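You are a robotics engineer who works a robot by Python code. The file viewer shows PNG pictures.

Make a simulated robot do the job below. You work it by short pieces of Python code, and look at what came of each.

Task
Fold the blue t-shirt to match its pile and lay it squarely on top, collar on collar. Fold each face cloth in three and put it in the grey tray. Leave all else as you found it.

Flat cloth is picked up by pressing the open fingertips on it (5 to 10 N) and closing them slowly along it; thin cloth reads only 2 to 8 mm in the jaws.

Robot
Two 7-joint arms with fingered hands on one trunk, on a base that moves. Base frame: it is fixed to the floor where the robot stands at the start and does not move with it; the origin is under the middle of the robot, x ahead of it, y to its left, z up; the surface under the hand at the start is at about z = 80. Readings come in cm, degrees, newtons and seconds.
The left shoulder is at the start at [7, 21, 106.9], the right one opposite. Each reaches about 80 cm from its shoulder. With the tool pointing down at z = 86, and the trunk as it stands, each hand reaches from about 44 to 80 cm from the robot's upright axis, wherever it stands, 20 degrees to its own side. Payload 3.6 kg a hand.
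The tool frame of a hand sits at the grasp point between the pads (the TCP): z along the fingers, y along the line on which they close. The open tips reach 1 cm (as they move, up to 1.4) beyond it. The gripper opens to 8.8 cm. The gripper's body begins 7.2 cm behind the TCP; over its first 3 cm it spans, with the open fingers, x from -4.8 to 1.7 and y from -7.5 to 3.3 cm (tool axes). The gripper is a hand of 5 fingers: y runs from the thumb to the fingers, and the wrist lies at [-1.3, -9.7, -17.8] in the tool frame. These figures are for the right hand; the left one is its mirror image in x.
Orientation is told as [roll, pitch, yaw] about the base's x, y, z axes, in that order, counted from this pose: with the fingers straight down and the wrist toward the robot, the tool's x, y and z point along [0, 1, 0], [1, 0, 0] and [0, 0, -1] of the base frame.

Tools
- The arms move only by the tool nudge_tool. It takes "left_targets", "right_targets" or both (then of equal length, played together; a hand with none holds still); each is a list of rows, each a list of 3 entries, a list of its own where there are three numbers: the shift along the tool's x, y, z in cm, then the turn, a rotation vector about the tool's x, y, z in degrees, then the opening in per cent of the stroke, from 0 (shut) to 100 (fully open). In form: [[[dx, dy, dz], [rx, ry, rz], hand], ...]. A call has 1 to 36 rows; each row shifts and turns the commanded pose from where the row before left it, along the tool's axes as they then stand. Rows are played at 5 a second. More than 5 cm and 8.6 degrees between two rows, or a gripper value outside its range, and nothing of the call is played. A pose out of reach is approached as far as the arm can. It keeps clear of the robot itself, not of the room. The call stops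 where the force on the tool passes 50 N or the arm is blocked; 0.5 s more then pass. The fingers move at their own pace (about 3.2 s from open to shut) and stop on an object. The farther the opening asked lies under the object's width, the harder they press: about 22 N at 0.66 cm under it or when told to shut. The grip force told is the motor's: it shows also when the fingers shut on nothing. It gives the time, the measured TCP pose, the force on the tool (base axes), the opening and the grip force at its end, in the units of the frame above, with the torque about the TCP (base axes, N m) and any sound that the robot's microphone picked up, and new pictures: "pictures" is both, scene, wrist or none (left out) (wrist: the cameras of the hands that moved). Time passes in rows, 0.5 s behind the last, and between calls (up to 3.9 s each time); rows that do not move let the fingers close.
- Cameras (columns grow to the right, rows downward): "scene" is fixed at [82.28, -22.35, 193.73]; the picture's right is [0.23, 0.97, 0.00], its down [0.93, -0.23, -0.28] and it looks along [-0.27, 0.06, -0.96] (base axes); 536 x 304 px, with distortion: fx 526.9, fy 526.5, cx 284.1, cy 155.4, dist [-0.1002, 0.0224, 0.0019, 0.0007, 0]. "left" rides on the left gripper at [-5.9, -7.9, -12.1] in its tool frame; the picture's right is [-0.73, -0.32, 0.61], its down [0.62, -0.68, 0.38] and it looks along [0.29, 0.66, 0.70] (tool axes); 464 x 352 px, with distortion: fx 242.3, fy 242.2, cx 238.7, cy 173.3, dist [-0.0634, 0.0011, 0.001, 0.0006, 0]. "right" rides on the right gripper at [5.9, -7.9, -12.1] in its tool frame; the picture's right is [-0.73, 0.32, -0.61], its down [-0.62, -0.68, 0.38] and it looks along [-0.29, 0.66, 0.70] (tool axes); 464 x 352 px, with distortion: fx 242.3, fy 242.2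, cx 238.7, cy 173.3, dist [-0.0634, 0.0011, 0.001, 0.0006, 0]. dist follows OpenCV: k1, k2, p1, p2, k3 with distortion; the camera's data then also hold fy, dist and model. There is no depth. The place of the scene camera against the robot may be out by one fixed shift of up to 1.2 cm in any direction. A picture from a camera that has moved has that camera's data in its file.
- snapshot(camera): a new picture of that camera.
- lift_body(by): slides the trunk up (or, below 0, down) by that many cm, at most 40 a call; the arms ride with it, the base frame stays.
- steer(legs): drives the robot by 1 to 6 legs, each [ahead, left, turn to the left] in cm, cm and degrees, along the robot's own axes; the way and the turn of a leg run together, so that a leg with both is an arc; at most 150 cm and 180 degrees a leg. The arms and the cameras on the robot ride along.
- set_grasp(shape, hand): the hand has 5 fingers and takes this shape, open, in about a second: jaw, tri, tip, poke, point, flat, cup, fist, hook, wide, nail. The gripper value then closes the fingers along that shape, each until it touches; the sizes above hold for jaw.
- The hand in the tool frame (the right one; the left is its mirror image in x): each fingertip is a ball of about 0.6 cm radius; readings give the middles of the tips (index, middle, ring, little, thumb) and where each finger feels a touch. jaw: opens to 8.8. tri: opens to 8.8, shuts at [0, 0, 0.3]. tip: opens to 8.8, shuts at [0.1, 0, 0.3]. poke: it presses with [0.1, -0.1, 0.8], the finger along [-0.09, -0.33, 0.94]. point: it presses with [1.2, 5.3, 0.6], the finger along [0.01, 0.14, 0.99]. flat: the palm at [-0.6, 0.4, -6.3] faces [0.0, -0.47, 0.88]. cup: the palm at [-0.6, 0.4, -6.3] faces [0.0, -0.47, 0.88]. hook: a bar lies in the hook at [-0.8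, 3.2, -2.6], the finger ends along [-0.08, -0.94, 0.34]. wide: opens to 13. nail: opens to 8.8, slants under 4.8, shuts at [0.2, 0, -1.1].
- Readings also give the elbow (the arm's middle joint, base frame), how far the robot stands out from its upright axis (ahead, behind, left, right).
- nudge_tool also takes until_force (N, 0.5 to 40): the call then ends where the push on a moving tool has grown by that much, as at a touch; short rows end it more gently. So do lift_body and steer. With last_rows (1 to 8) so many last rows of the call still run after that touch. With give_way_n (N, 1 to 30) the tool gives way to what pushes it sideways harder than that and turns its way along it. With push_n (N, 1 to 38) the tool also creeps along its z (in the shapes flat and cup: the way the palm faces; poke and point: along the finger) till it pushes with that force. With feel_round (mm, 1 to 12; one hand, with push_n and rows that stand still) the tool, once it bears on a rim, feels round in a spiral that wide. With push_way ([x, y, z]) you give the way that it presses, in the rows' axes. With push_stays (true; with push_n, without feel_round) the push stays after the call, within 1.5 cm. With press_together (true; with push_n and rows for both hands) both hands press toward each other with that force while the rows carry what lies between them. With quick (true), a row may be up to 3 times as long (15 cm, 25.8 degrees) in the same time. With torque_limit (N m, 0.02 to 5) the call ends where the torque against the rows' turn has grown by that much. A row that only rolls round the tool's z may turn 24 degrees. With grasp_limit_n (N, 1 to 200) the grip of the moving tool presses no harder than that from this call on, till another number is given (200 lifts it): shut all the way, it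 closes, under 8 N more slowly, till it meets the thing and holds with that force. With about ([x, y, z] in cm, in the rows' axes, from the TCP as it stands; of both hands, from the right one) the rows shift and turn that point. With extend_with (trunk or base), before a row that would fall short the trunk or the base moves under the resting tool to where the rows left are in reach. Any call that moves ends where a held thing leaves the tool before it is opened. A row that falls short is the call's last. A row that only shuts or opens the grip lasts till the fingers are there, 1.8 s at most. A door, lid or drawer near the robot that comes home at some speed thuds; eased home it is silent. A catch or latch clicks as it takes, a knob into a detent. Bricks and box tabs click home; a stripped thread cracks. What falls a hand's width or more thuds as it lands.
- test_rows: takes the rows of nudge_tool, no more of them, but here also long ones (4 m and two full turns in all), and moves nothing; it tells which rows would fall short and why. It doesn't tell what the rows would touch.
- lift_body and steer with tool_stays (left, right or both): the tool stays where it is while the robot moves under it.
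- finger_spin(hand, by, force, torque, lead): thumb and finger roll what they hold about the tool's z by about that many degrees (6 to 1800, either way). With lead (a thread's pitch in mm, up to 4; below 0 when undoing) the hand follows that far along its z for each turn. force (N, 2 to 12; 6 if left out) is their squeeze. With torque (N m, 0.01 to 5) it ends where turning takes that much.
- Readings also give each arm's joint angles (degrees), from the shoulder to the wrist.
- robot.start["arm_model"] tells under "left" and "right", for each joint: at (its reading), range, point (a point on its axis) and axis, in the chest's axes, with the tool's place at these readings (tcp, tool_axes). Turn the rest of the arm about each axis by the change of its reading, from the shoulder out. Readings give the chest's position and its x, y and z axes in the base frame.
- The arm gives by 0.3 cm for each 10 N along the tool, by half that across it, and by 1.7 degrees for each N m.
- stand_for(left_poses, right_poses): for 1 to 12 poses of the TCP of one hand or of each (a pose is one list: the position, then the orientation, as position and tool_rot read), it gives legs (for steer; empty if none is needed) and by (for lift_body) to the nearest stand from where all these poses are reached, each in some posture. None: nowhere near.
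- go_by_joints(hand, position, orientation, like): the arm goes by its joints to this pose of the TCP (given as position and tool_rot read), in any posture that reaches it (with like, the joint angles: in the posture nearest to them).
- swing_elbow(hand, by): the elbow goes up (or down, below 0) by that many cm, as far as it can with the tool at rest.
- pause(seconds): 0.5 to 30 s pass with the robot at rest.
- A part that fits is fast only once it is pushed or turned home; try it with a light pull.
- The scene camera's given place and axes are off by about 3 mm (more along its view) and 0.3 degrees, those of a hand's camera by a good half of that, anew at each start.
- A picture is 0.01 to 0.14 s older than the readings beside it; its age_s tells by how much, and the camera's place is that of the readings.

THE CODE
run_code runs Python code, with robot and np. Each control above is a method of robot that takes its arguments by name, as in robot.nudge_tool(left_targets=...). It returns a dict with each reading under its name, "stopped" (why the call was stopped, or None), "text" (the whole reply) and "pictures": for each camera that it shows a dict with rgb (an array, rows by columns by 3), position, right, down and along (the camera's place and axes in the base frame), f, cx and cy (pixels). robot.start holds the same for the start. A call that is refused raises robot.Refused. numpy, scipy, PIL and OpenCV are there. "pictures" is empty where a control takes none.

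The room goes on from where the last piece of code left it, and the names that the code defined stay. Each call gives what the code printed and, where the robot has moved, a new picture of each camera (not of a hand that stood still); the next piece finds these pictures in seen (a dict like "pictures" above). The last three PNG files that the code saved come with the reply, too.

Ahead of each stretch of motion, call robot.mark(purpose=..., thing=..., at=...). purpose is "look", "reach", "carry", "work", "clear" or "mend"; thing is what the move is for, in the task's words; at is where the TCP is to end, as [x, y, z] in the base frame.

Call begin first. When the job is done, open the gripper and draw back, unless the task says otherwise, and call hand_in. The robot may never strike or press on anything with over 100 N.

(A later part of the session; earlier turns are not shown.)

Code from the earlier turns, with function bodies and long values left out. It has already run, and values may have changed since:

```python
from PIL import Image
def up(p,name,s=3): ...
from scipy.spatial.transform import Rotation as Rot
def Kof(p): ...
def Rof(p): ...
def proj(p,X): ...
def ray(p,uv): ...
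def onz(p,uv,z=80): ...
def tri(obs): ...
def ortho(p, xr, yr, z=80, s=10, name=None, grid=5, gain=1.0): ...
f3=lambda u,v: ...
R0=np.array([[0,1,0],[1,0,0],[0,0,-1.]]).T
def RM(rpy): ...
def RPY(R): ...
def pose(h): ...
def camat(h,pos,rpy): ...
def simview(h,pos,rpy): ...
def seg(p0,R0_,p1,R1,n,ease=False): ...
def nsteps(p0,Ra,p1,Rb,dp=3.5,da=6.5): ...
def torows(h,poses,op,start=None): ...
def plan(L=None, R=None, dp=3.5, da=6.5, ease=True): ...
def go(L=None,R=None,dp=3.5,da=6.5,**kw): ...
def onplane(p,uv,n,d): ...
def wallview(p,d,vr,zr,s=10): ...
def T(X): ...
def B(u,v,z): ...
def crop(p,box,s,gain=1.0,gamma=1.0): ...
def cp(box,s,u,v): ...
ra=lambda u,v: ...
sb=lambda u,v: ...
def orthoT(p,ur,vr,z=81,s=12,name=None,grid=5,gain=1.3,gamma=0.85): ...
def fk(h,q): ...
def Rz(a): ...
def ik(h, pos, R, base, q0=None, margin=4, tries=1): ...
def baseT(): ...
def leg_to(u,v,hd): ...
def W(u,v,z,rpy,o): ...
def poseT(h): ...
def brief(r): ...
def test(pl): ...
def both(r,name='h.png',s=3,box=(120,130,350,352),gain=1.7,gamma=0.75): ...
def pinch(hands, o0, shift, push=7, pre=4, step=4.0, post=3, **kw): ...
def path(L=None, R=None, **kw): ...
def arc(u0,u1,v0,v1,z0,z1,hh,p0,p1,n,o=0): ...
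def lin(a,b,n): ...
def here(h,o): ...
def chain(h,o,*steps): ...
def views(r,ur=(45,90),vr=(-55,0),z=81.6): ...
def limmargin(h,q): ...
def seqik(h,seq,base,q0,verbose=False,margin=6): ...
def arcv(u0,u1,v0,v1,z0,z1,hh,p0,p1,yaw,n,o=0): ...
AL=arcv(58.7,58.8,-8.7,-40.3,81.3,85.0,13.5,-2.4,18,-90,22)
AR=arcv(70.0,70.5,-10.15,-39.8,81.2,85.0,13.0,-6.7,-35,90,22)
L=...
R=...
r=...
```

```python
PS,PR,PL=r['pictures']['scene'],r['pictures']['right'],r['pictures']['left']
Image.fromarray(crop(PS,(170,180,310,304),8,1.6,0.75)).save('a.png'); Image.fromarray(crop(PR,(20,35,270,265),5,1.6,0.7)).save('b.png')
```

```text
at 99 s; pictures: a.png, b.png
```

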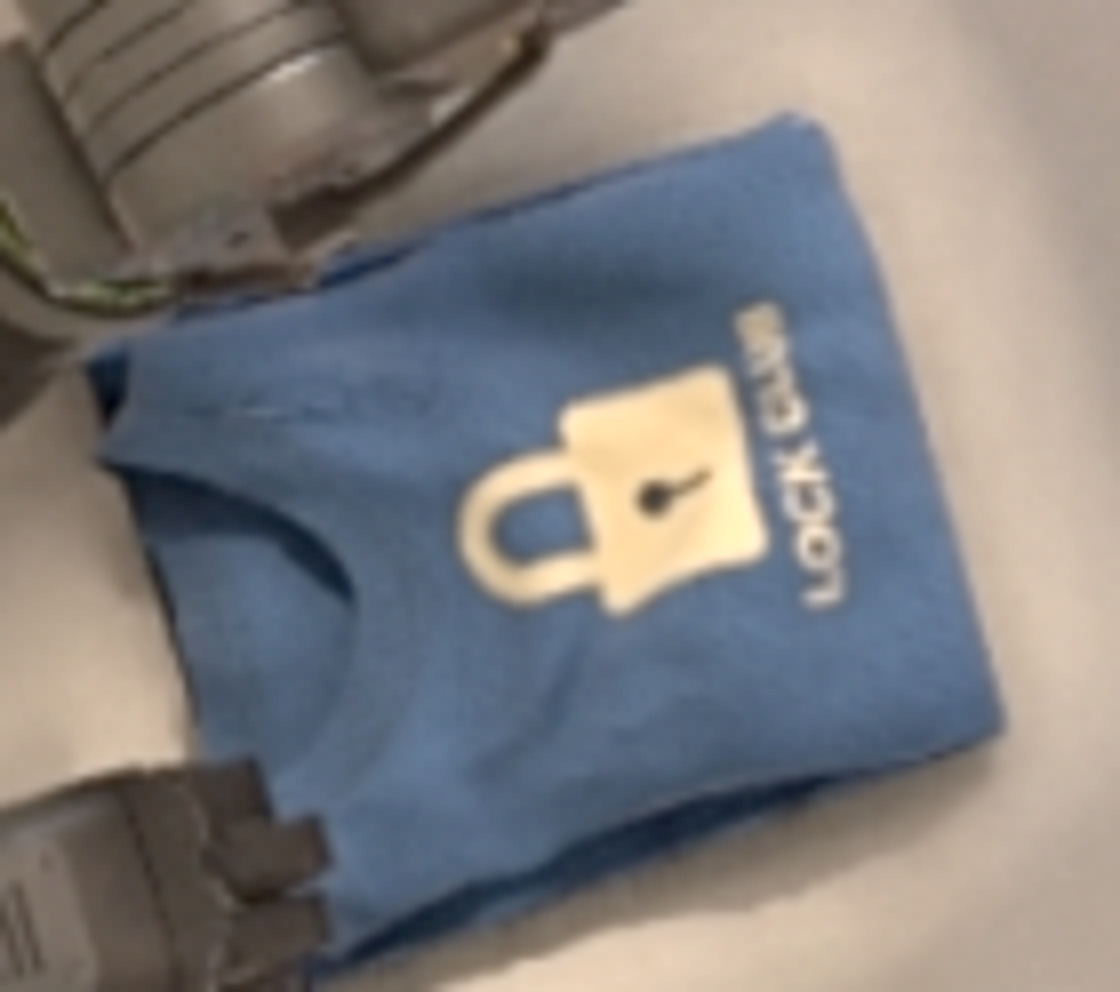

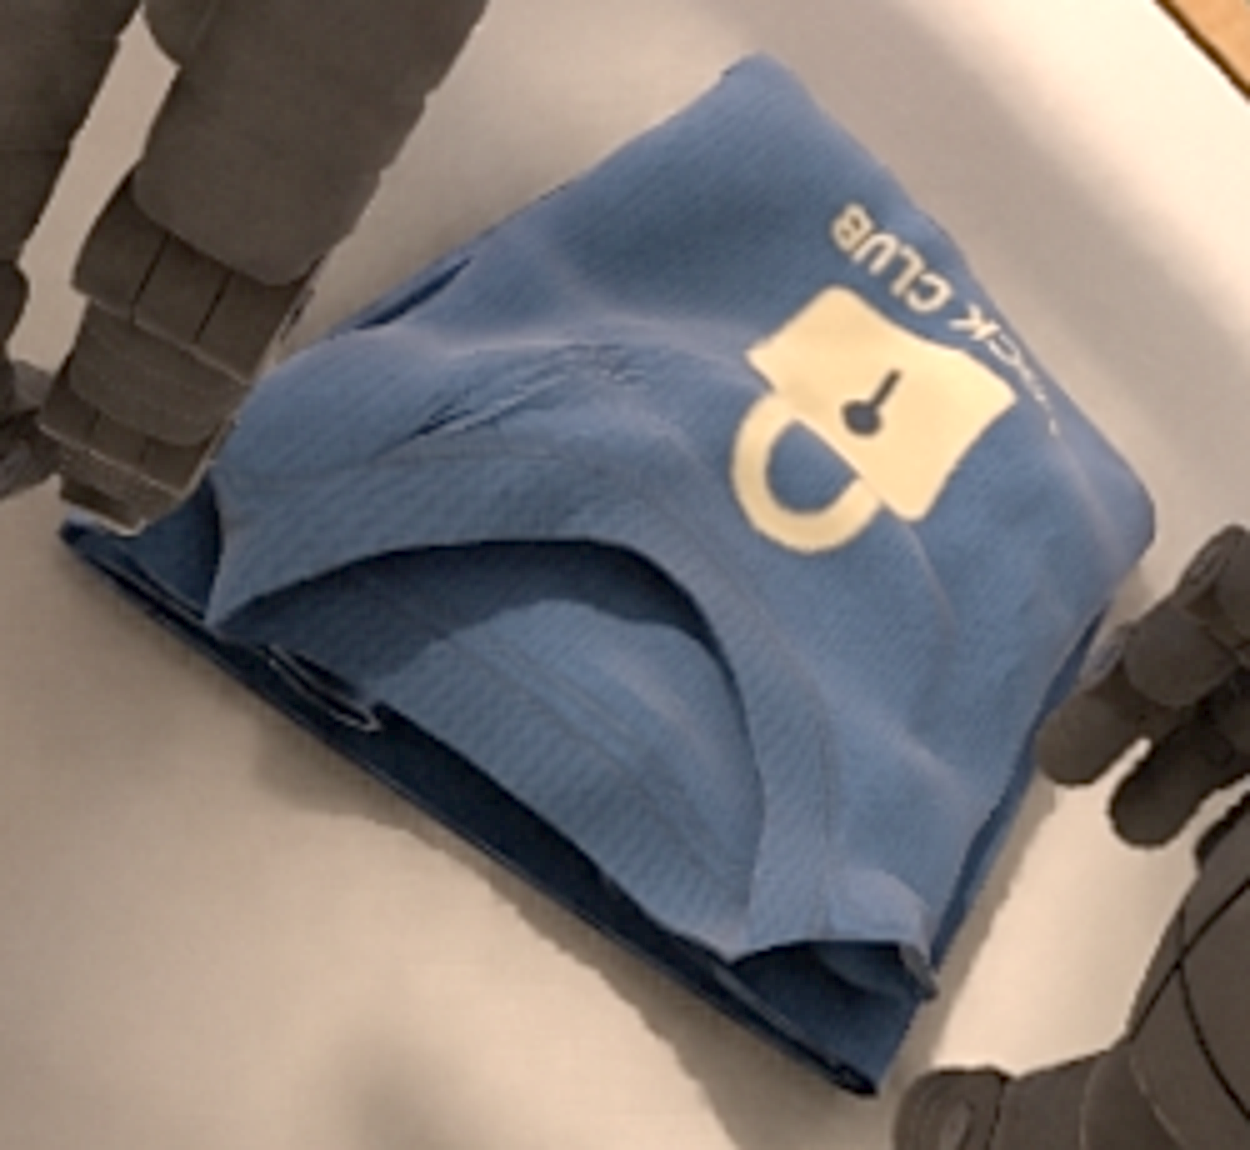

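```python
sa=lambda u,v:cp((170,180),8,u,v); rb=lambda u,v:cp((20,35),5,u,v)
for nm,a,b in [('key',(654,499),(862,417)),('shackle top',(460,530),(785,550)),('lock c',(722,368),(835,285)),('lock d',(765,550),(1017,395)),('B',(758,305),(848,212)),('neck near',(100,460),(212,630)),('front neck',(355,610),(690,590)),('fold near',(805,118),(760,55)),('fold far',(1003,725),(1155,530)),('hem near',(85,365),(65,540))]:
    X,e=tri([(PS,sa(*a)),(PR,rb(*b))]); print(nm,T(X),e)
```

```text
key [ 65.07 -33.36  82.56] [0.23, 0.23]
shackle top [ 64.92 -38.54  83.27] [0.94, 0.94]
lock c [ 62.44 -30.53  82.72] [0.23, 0.23]
lock d [ 67.58 -31.09  84.57] [0.27, 0.27]
B [ 61.4  -29.08  83.63] [0.3, 0.3]
neck near [ 59.03 -46.88  81.81] [0.22, 0.22]
front neck [ 64.99 -41.52  83.74] [0.12, 0.12]
fold near [ 56.94 -26.21  83.27] [0.22, 0.22]
fold far [ 73.81 -26.84  81.05] [0.48, 0.48]
hem near [ 56.12 -46.67  80.64] [0.12, 0.12]
at 99 s; pictures: none, as the robot has not moved
```

```python
robot.mark(purpose='reach',thing='folded blue t-shirt, fold end',at=list(B(70.7,-28.9,82)))
brief(robot.lift_body(by=4))
r=brief(robot.steer(legs=[leg_to(19.5,-48,16)],tool_stays='both')); print(r['left_joint angles'],r['right_joint angles'])
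L=chain('left',50,((57.5,-32,90,(0,-5,50),55),17),((59.6,-28.5,86,(0,-7,69),55),4))
R=chain('right',50,((71.5,-31,90,(0,-5,107),55),17),((70.8,-28.9,86,(0,-7,110),55),4))
test(path(L,R))
```

```text
t 99.6 stopped: None base (15.91, -29.99, 9.8, 118.61)
  left [ 57.05 -47.99  95.99] [ -0.3   0.  -85. ] F [-0.08  0.21 -0.4 ] open 4.24 grip 0.1 elbow [ 50. -10. 114.]
  right [ 70.96 -47.88  95.99] [ 0.   0.  89.7] F [ 0.01  0.1  -0.2 ] open 4.24 grip 0.0 elbow [ 47. -73. 115.]
t 104.1 stopped: None base (19.48, -47.99, 16.2, 118.77)
  left [ 57.01 -48.03  96.1 ] [ -0.5  -0.1 -85.1] F [0.01 0.1  0.  ] open 4.24 grip 0.1 elbow [ 47. -11. 114.]
  right [ 70.94 -48.07  96.08] [ 0.   0.2 89.9] F [-0.49  0.15  0.2 ] open 4.24 grip 0.1 elbow [ 58. -83. 114.]
[80.0, 19.0, -88.6, 110.5, 88.0, -55.2, -12.1] [76.0, 54.4, -80.6, 105.6, 98.0, -56.8, -28.3]
every row is in reach
left fingertips at the last pose, as now bent (base frame): [[63.6, -19.3, 86.0], [62.2, -18.8, 86.0], [60.9, -18.5, 86.3], [59.6, -18.2, 87.4], [61.7, -24.5, 85.3]]
right fingertips at the last pose, as now bent (base frame): [[71.9, -18.8, 86.0], [73.2, -18.2, 86.0], [74.4, -17.5, 86.3], [75.5, -16.8, 87.3], [74.8, -23.5, 85.4]]
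at 104 s; pictures: scene, right, left
```

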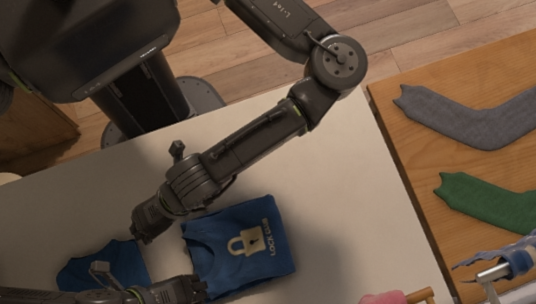

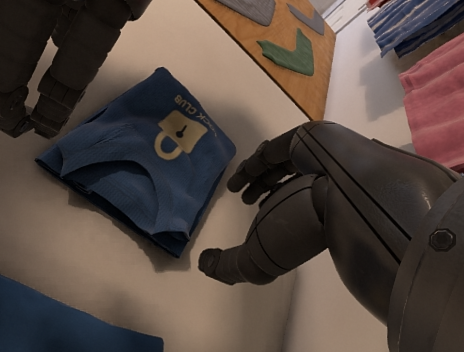

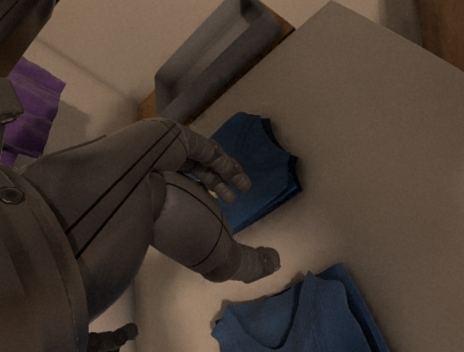

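```python
def Ry(a): return Rot.from_euler('y',a,degrees=True).as_matrix()
def pair(c,psi,phi,half=5.6,toe=20.5,p0=-7,o=0):
    G=Rz(psi)@Ry(phi); out=[]
    for s in(1,-1):
        p=np.array(c,float)+G@np.array([0,s*half,0]); out.append((p[0],p[1],p[2],tuple(RPY(G@Rz(-s*toe)@Ry(p0)@R0)),o))
    return out
def pairpath(keys,**kw):
    # keys: [(c,psi,phi,opening,n)], first is the start
    L=[];R=[]
    for a,b in zip(keys,keys[1:]):
        for i in range(1,b[4]+1):
            t=i/b[4]; l,r_=pair(np.array(a[0])*(1-t)+np.array(b[0])*t,a[1]*(1-t)+b[1]*t,a[2]*(1-t)+b[2]*t,o=a[3]*(1-t)+b[3]*t,**kw); L.append(l);R.append(r_)
    return L,R
for phi in (0,-15):
    keys=[((65.2,-31,81.5),89.5,0),((65.2,-34,91),89.5,phi/2),((65.2,-41,98),89.5,phi),((65,-45,103),80,phi),((63,-55,104),45,phi),((61,-64,104),5,phi)]
    l=[pair(*k)[0] for k in keys]; r_=[pair(*k)[1] for k in keys]
    test(path([L[16],L[-1]]+l,[R[16],R[-1]]+r_))
```

```text
left hand would fall short: row 5, 6, 7, 8 (row 5: the arm would meet the robot's body; short by 1.4 cm and 0.0 degrees; another posture of the arm reaches the last pose; with extend_with the robot looks for a place from which the rows are in reach)
right hand would fall short: row 8 (row 8: joint 4 at its end (1 is at the shoulder); short by 4.0 cm and 14.0 degrees; the last pose is in reach with the trunk moved by -10.0 cm; with extend_with the robot looks for a place from which the rows are in reach)
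left fingertips at the last pose, as now bent (base frame): [[69.2, -52.4, 104.0], [69.5, -50.9, 104.0], [69.7, -49.6, 104.3], [70.0, -48.4, 105.4], [63.9, -51.0, 103.3]]
right fingertips at the last pose, as now bent (base frame): [[70.8, -60.6, 104.0], [71.6, -61.8, 104.0], [72.4, -62.9, 104.3], [73.1, -64.0, 105.3], [66.5, -63.9, 103.4]]
left hand would fall short: row 5, 6, 7, 8 (row 5: the arm would meet the robot's body; short by 9.3 cm and 7.0 degrees; another posture of the arm reaches the last pose; with extend_with the robot looks for a place from which the rows are in reach)
right hand would fall short: row 8 (row 8: joint 4 at its end (1 is at the shoulder); short by 7.2 cm and 24.0 degrees; the last pose is in reach with the trunk moved by 15.0 cm; with extend_with the robot looks for a place from which the rows are in reach)
left fingertips at the last pose, as now bent (base frame): [[69.1, -52.4, 104.6], [69.4, -50.9, 104.8], [69.5, -49.7, 105.2], [69.5, -48.5, 106.4], [64.1, -51.0, 102.7]]
right fingertips at the last pose, as now bent (base frame): [[70.8, -60.6, 104.6], [71.5, -61.8, 104.7], [72.2, -63.0, 105.2], [72.6, -64.1, 106.3], [66.7, -63.9, 102.8]]
at 104 s; pictures: scene
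```

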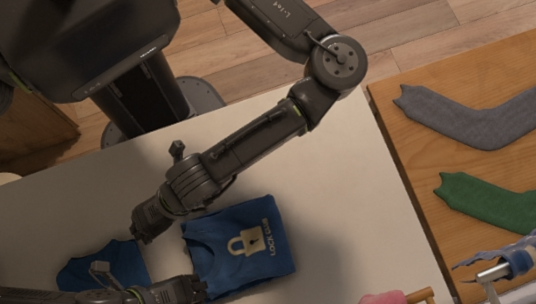

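```python
def tp(keys):
    l=[pair(*k)[0] for k in keys]; r_=[pair(*k)[1] for k in keys]
    t=robot.test_rows(**path([L[16],L[-1]]+l,[R[16],R[-1]]+r_))['text']; print([x for x in t.split('\n') if 'fingertips' not in x])
tp([((65.2,-31,81.5),89.5,0),((65.2,-32,90),89.5,0),((65.2,-37,97),75,0),((65,-42,102),58,0),((65,-50,104),35,0),((64,-58,104),15,0)])
tp([((65.2,-31,81.5),89.5,0),((65.2,-32,90),89.5,3),((65.2,-35,98),85,5),((65,-40,103),70,5),((65,-50,104),35,5),((64,-63,104),5,10)])
d=12
tp([((65.2,-31,81.5),89.5,0),((65.2,-38,98-d),89.5,0),((65,-43,103-d),80,0),((63,-53,104-d),45,0),((60,-64,104-d),5,0),((58,-64.5,101-d),5,0),((66,-64,97-d),5,0),((71.5,-63.5,85.5-d),5,0)])
```

```text
['every row is in reach']
['every row is in reach']
["left hand would fall short: row 6, 7, 8, 9, 10 (row 6: the arm would meet the robot's body; short by 7.3 cm and 35.0 degrees; another posture of the arm reaches the last pose; with extend_with the robot looks for a place from which the rows are in reach)", 'right hand would fall short: row 7, 8 (row 7: joint 4 at its end (1 is at the shoulder); short by 2.6 cm and 7.0 degrees; another posture of the arm reaches the last pose; with extend_with the robot looks for a place from which the rows are in reach)']
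at 104 s; pictures: scene
```

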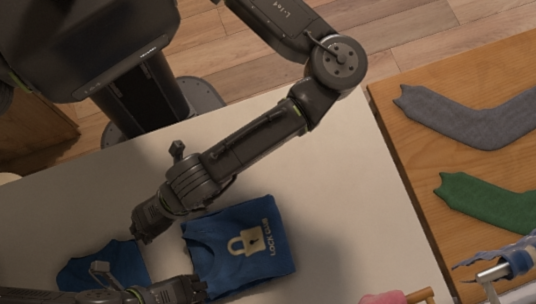

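```python
r=brief(robot.nudge_tool(**path(L,R),pictures='both'))
views(r,ur=(50,82),vr=(-45,-15),z=82); both(r,box=(60,100,400,352),s=2)
```

```text
t 109.5 stopped: None base (19.48, -47.98, 16.2, 118.77)
  left [ 59.67 -28.51  85.99] [-0.1 -6.8 69.1] F [0.03 0.3  0.3 ] open 4.77 grip 0.1 elbow [ 50. -21. 125.]
  right [ 70.78 -28.88  86.  ] [  0.3  -7.  109.9] F [-0.38  0.24  0.2 ] open 4.77 grip 0.0 elbow [ 61. -64. 107.]
   left joints allow a turn about the tool's z of: [120.0, -20.0] | right joints allow a turn about the tool's z of: [180.0, -30.0]
at 109 s; pictures: scene, right, left, o.png, p.png, h.png
```

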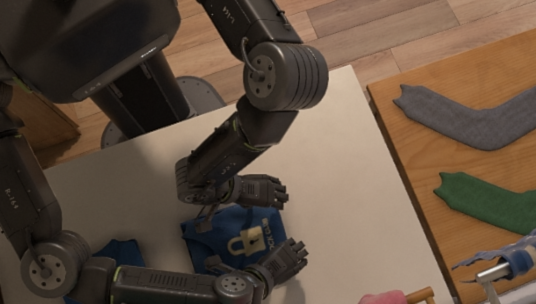

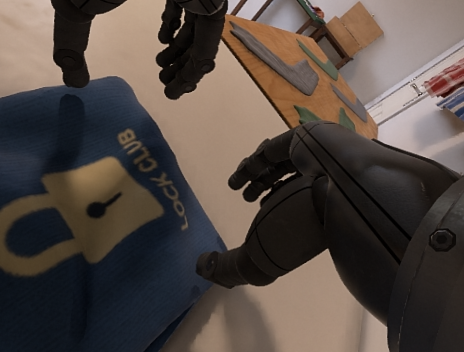

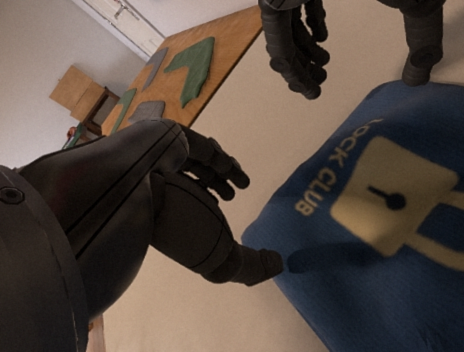

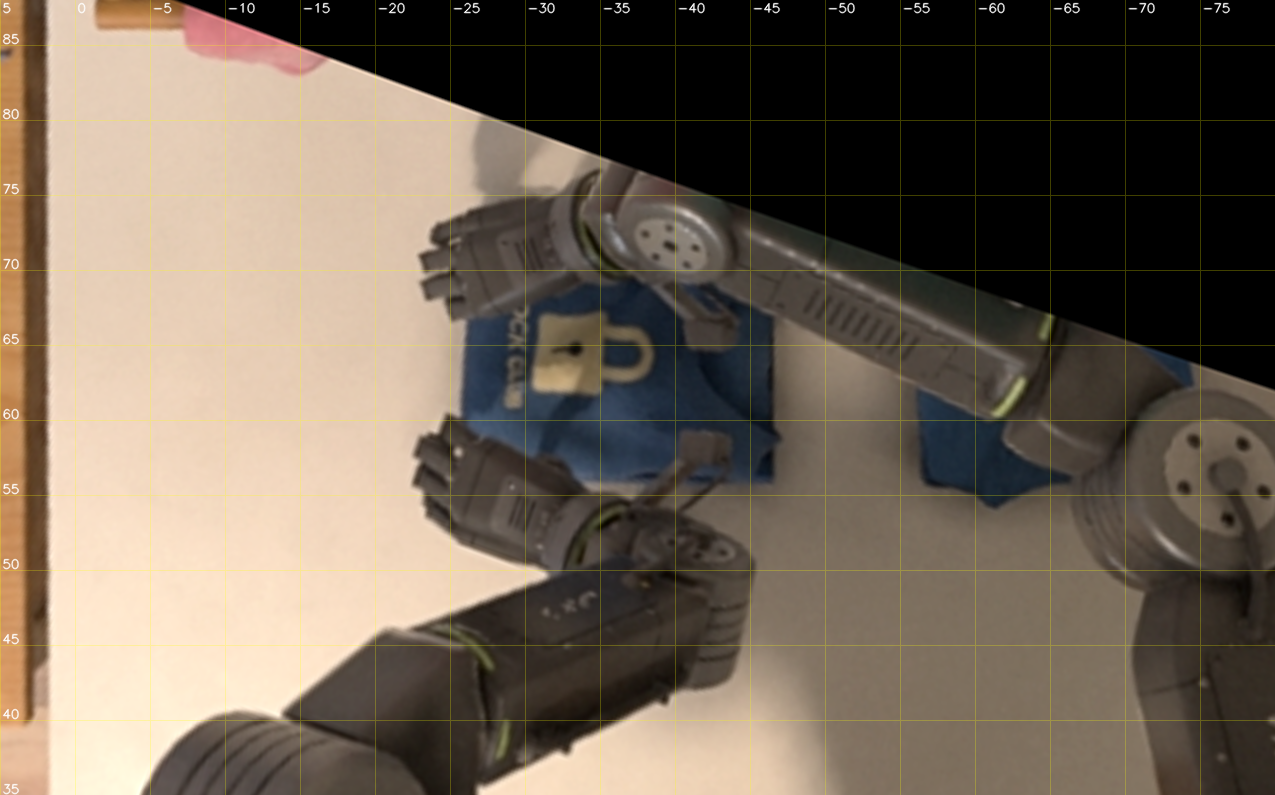

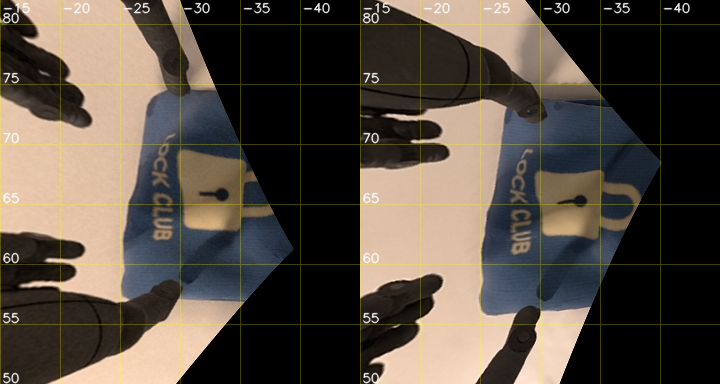

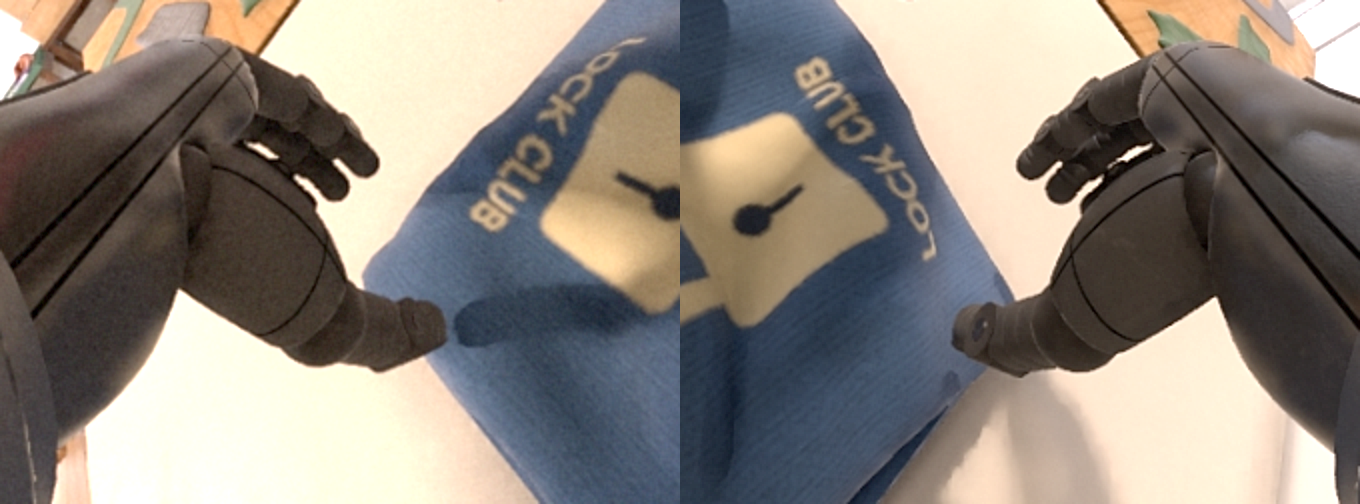

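```python
L=chain('left',55,((59.9,-28.2,83.4,(0,2,69),55),3),((59.9,-28.2,81.5,(0,3,69),55),4))
R=chain('right',55,((70.3,-28.8,83.4,(0,2,110),55),3),((70.3,-28.8,81.5,(0,3,110),55),4))
if test(path(L,R)):
    r=brief(robot.nudge_tool(**path(L,R),until_force=5))
    d=lambda a,k:(-k*np.cos(np.radians(a)),-k*np.sin(np.radians(a)),0)
    r=pinch(['left','right'],55,{'left':d(69,1.9),'right':d(110,1.9)},push=8,pre=5)
    print(r['left_fingertips'],r['right_fingertips'])
    both(r,box=(0,0,464,352),s=2); orthoT(r['pictures']['scene'],(48,80),(-80,-10),z=82.5,s=15,name='o.png')
```

```text
every row is in reach
left fingertips at the last pose, as now bent (base frame): [[63.8, -18.7, 81.0], [62.4, -18.3, 81.0], [61.1, -18.0, 81.3], [59.9, -17.4, 82.4], [61.8, -24.4, 81.3]]
right fingertips at the last pose, as now bent (base frame): [[71.3, -18.5, 81.0], [72.6, -17.9, 81.1], [73.8, -17.2, 81.4], [74.9, -16.4, 82.4], [74.5, -23.7, 81.4]]
t 111.9 stopped: None base (19.48, -47.98, 16.2, 118.78)
  left [ 59.83 -28.2   81.6 ] [ 0.2  3.1 68.8] F [0.14 0.39 2.8 ] open 4.79 grip 0.1 elbow [ 50. -17. 121.]
  right [ 70.27 -28.72  81.62] [ -0.3   2.8 110. ] F [-0.29  0.13  3.2 ] open 4.79 grip 0.1 elbow [ 60. -62. 107.]
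   left joints allow a turn about the tool's z of: [250.0, -40.0] | right joints allow a turn about the tool's z of: [40.0, -30.0]
t 117.0 stopped: None base (19.48, -47.98, 16.2, 118.77)
  left [ 59.25 -29.95  81.42] [ 0.   2.8 68.7] F [2.66 2.22 8.2 ] open 1.01 grip 21.8 elbow [ 50. -18. 121.]
  right [ 70.83 -30.5   81.44] [ -0.2   2.7 110.1] F [-4.25  2.48  6.8 ] open 1.22 grip 22.2 elbow [ 60. -63. 107.]
   left joints allow a turn about the tool's z of: [260.0, -30.0] | right joints allow a turn about the tool's z of: [60.0, -30.0]
[[-0.49, 1.36, 0.33], [0.9, 1.27, 0.39], [2.31, 0.97, 0.19], [3.63, 0.81, -1.17], [-0.32, -0.21, 0.06]] [[0.4, 1.55, 0.55], [-0.94, 1.47, 0.32], [-2.24, 1.14, 0.08], [-3.61, 0.96, -0.95], [0.25, -0.4, 0.04]]
at 117 s; pictures: scene, right, left, h.png, o.png
```

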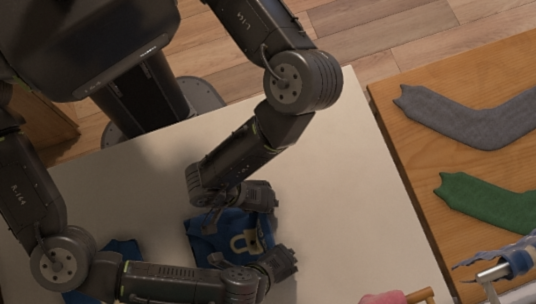

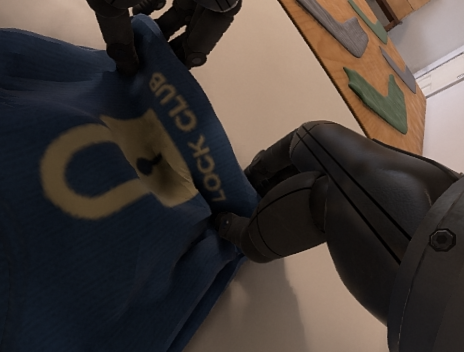

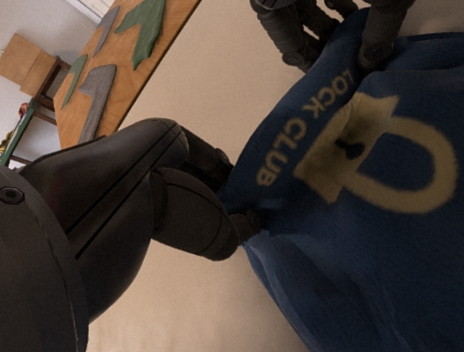

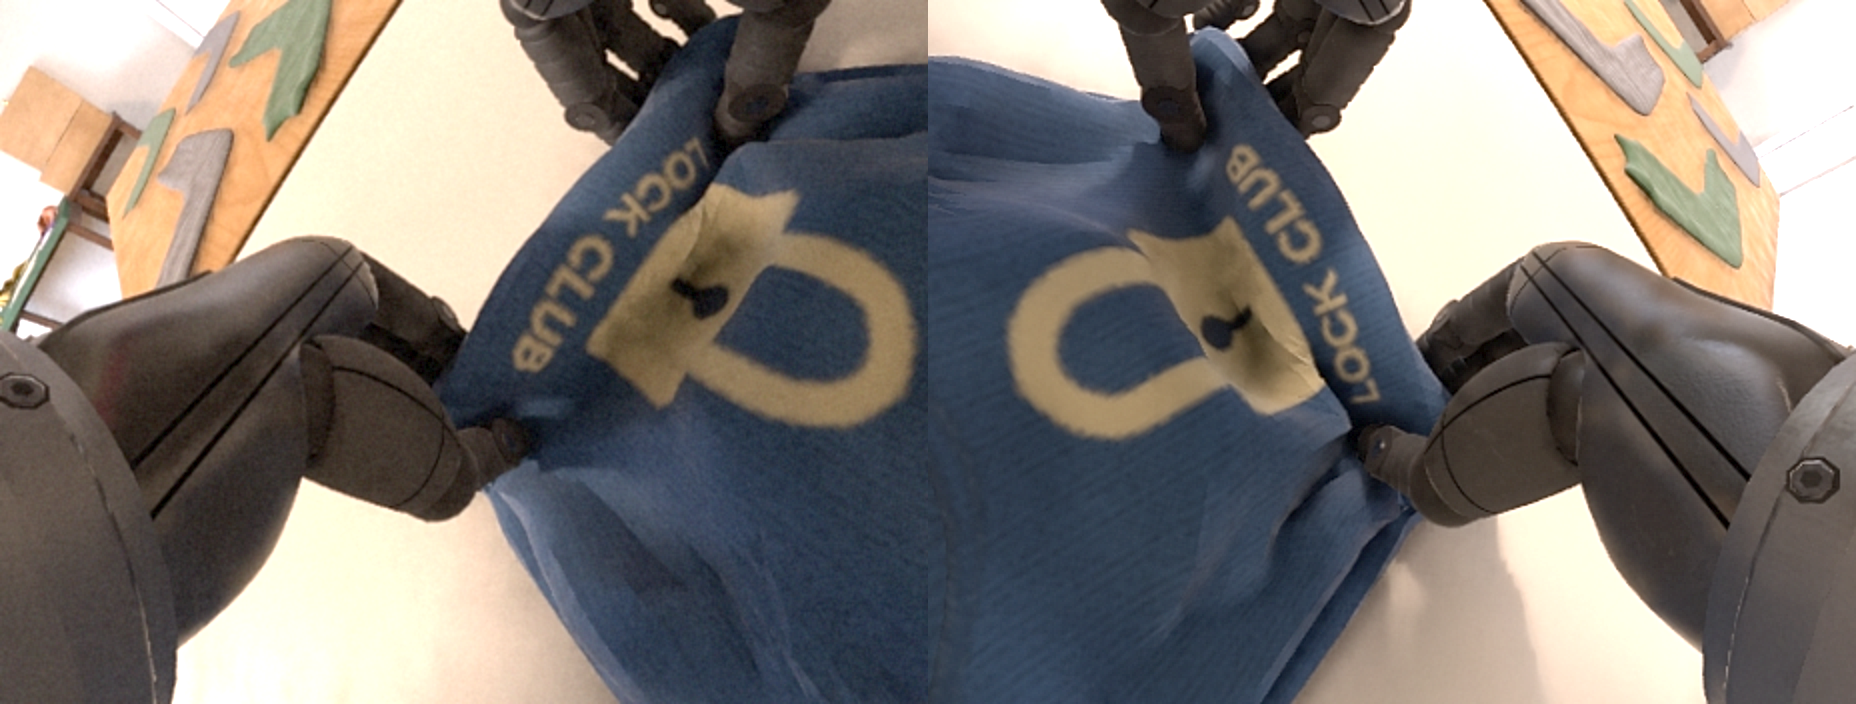

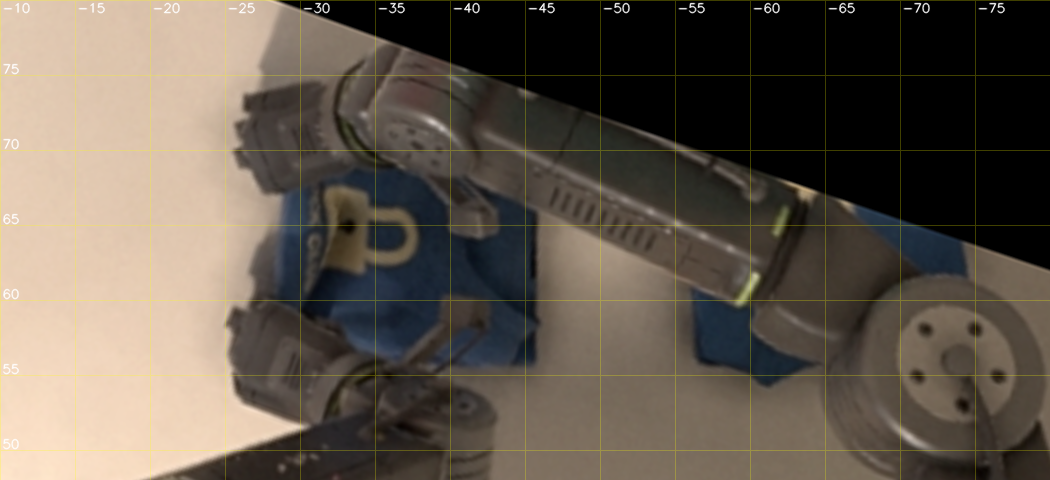

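```python
def setpair():
    (pl_,rl),(pr_,rr)=poseT('left'),poseT('right'); c=(pl_+pr_)/2; d=pl_-pr_; psi=np.degrees(np.arctan2(d[1],d[0]))-90
    psi=(psi+180)%360-180; G=Rz(psi)
    PAIR.update(half=np.hypot(d[0],d[1])/2,Rl=G.T@RM(rl),Rr=G.T@RM(rr)); return c,psi
PAIR={}
def pairpose(c,psi,phi,half,o):
    G=Rz(psi)@Ry(phi); out=[]
    for s,Rh in((1,PAIR['Rl']),(-1,PAIR['Rr'])):
        p=np.array(c,float)+G@np.array([0,s*half,0]); out.append((p[0],p[1],p[2],tuple(RPY(G@Rh)),o))
    return out
from scipy.interpolate import PchipInterpolator
def pairpath(keys):
    # keys: (u,v,z,psi,phi,half,opening,rows from the key before); smooth through the keys
    K=np.array(keys,float); t=np.cumsum(K[:,7]); f=PchipInterpolator(t,K[:,:7]); L=[];R=[]
    for i in range(int(t[0])+1,int(t[-1])+1):
        k=f(i); l,r_=pairpose(k[:3],k[3],k[4],k[5],float(np.clip(k[6],0,100))); L.append(l);R.append(r_)
    return L,R
c,psi=setpair(); print(c,psi,PAIR['half'])
L,R=pairpath([(*c,psi,0,PAIR['half'],0,0),(65,-31.3,88,87,0,5.55,0,6),(65,-35,97.5,84,0,5.55,0,7),(65,-39,102.5,68,0,5.55,0,5),(64.3,-44.6,104.5,20,0,5.55,0,12)])
robot.mark(purpose='carry',thing='folded blue t-shirt',at=list(B(71,-63.6,86)))
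if test(path(L,R)):
    r=brief(robot.nudge_tool(**path(L,R),pictures='both')); both(r,box=(0,0,464,352),s=2); up(r['pictures']['scene'],'s.png')
```

```text
[ 65.04  -30.225  81.43 ] 87.28074137296164 5.796526977423635
every row is in reach
left fingertips at the last pose, as now bent (base frame): [[67.7, -32.7, 103.7], [67.3, -31.3, 103.8], [66.9, -30.0, 103.9], [66.6, -28.7, 105.2], [66.0, -32.7, 104.2]]
right fingertips at the last pose, as now bent (base frame): [[72.2, -40.9, 103.7], [73.0, -41.9, 103.8], [74.0, -43.1, 104.0], [74.8, -43.9, 105.2], [71.0, -42.5, 104.2]]
t 123.9 stopped: None base (19.48, -47.98, 16.2, 118.71)
  left [ 62.39 -39.52 104.11] [0.1 2.9 1.6] F [ 0.66 -1.28  0.1 ] open 0.74 grip 21.6 elbow [ 43. -14. 136.]
  right [ 66.34 -49.9  104.16] [-0.2  2.4 43. ] F [-0.37  2.15  0.  ] open 0.87 grip 21.5 elbow [ 56. -86. 119.]
   left joints allow a turn about the tool's z of: [140.0, -70.0] | right joints allow a turn about the tool's z of: [70.0, -120.0]
at 124 s; pictures: scene, right, left, h.png, s.png
```

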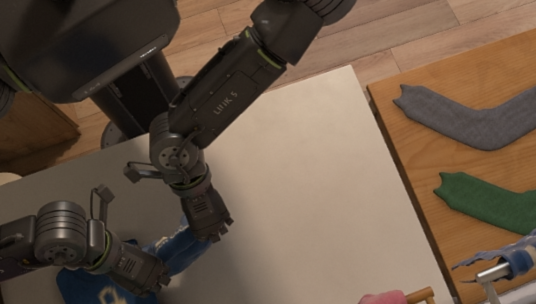

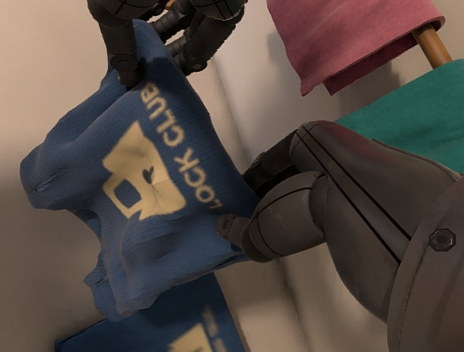

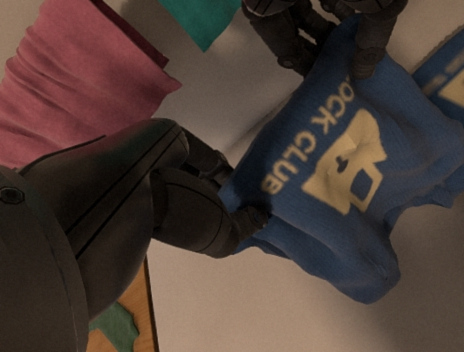

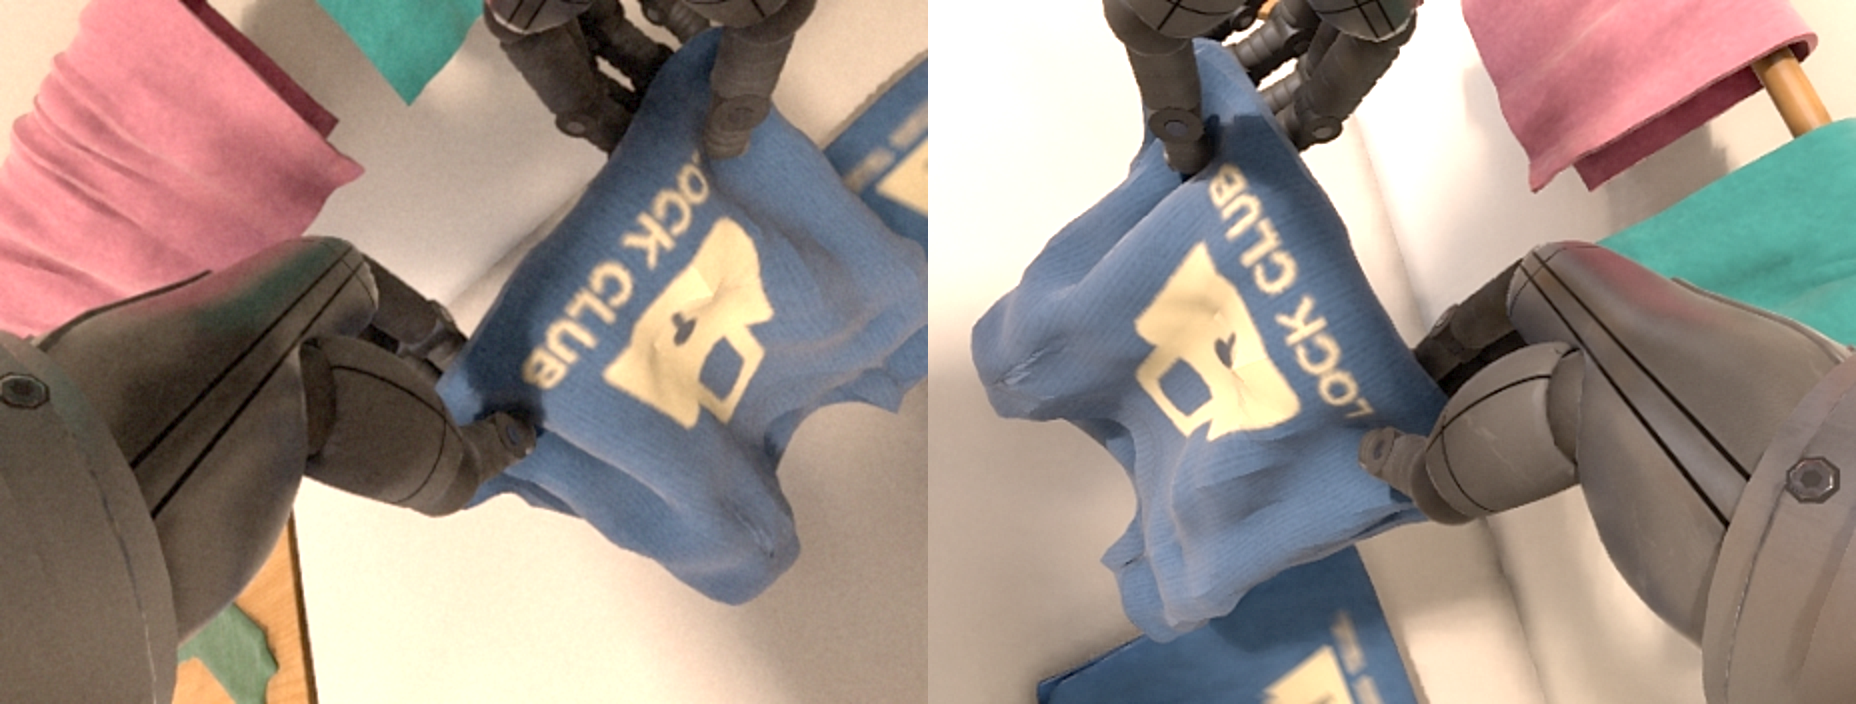

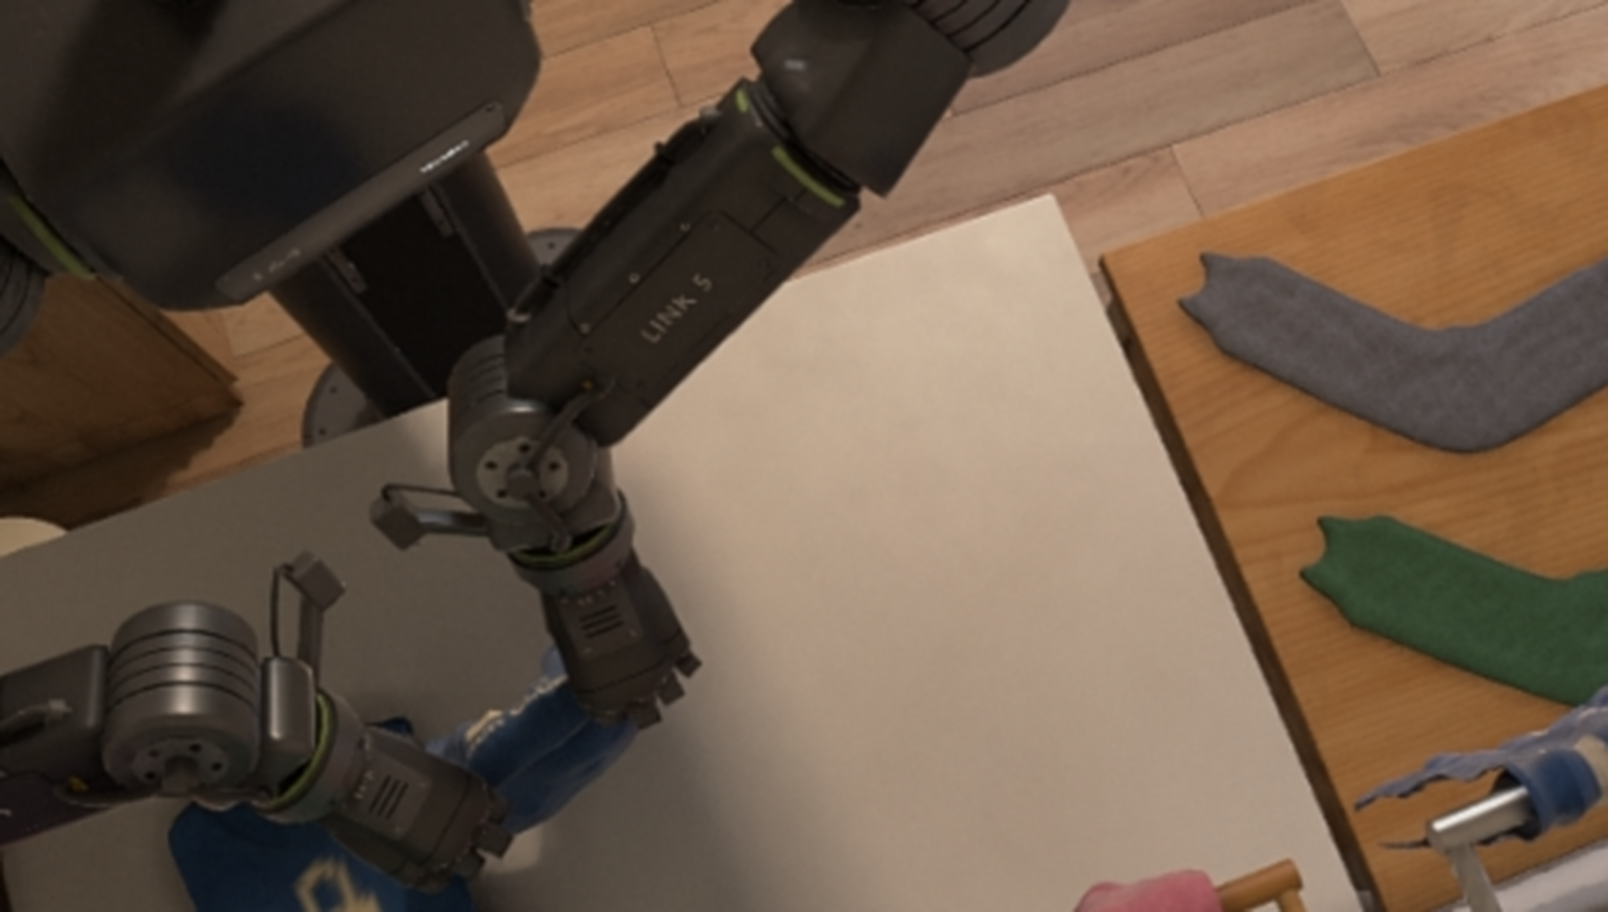

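```python
r=brief(robot.steer(legs=[leg_to(12,-54.5,0)]))
PS=r['pictures']['scene']; PL=robot.snapshot(camera='left')['pictures']['left']; PR=robot.snapshot(camera='right')['pictures']['right']
both({'left':PL,'right':PR},box=(0,0,464,352),s=2)
Image.fromarray(np.hstack([orthoT(p,(40,85),(-82,-48),z=84.3,s=13) for p in(PL,PR,PS)])).save('p.png')
print(r['left_fingertips'],r['right_fingertips'])
```

```text
t 126.5 stopped: None base (12.43, -55.0, 0.0, 118.71)
  left [ 55.61 -58.35 104.2 ] [  0.2   2.8 -14.4] F [ 0.46 -1.26 -0.2 ] open 0.74 grip 21.9 elbow [ 44. -29. 136.]
  right [ 56.57 -69.44 104.24] [-0.2  2.3 27. ] F [ 0.33  2.08 -0.2 ] open 0.87 grip 21.6 elbow [  37. -101.  119.]
[[-0.36, 1.32, 0.46], [0.98, 0.95, 0.35], [2.43, 0.64, 0.06], [3.47, 0.58, -1.06], [-0.57, -0.27, -0.01]] [[0.33, 1.43, 0.38], [-0.87, 1.17, 0.32], [-2.3, 0.91, 0.1], [-3.57, 0.79, -0.98], [0.04, -0.49, 0.04]]
at 127 s; pictures: scene, right, left, h.png, p.png
```

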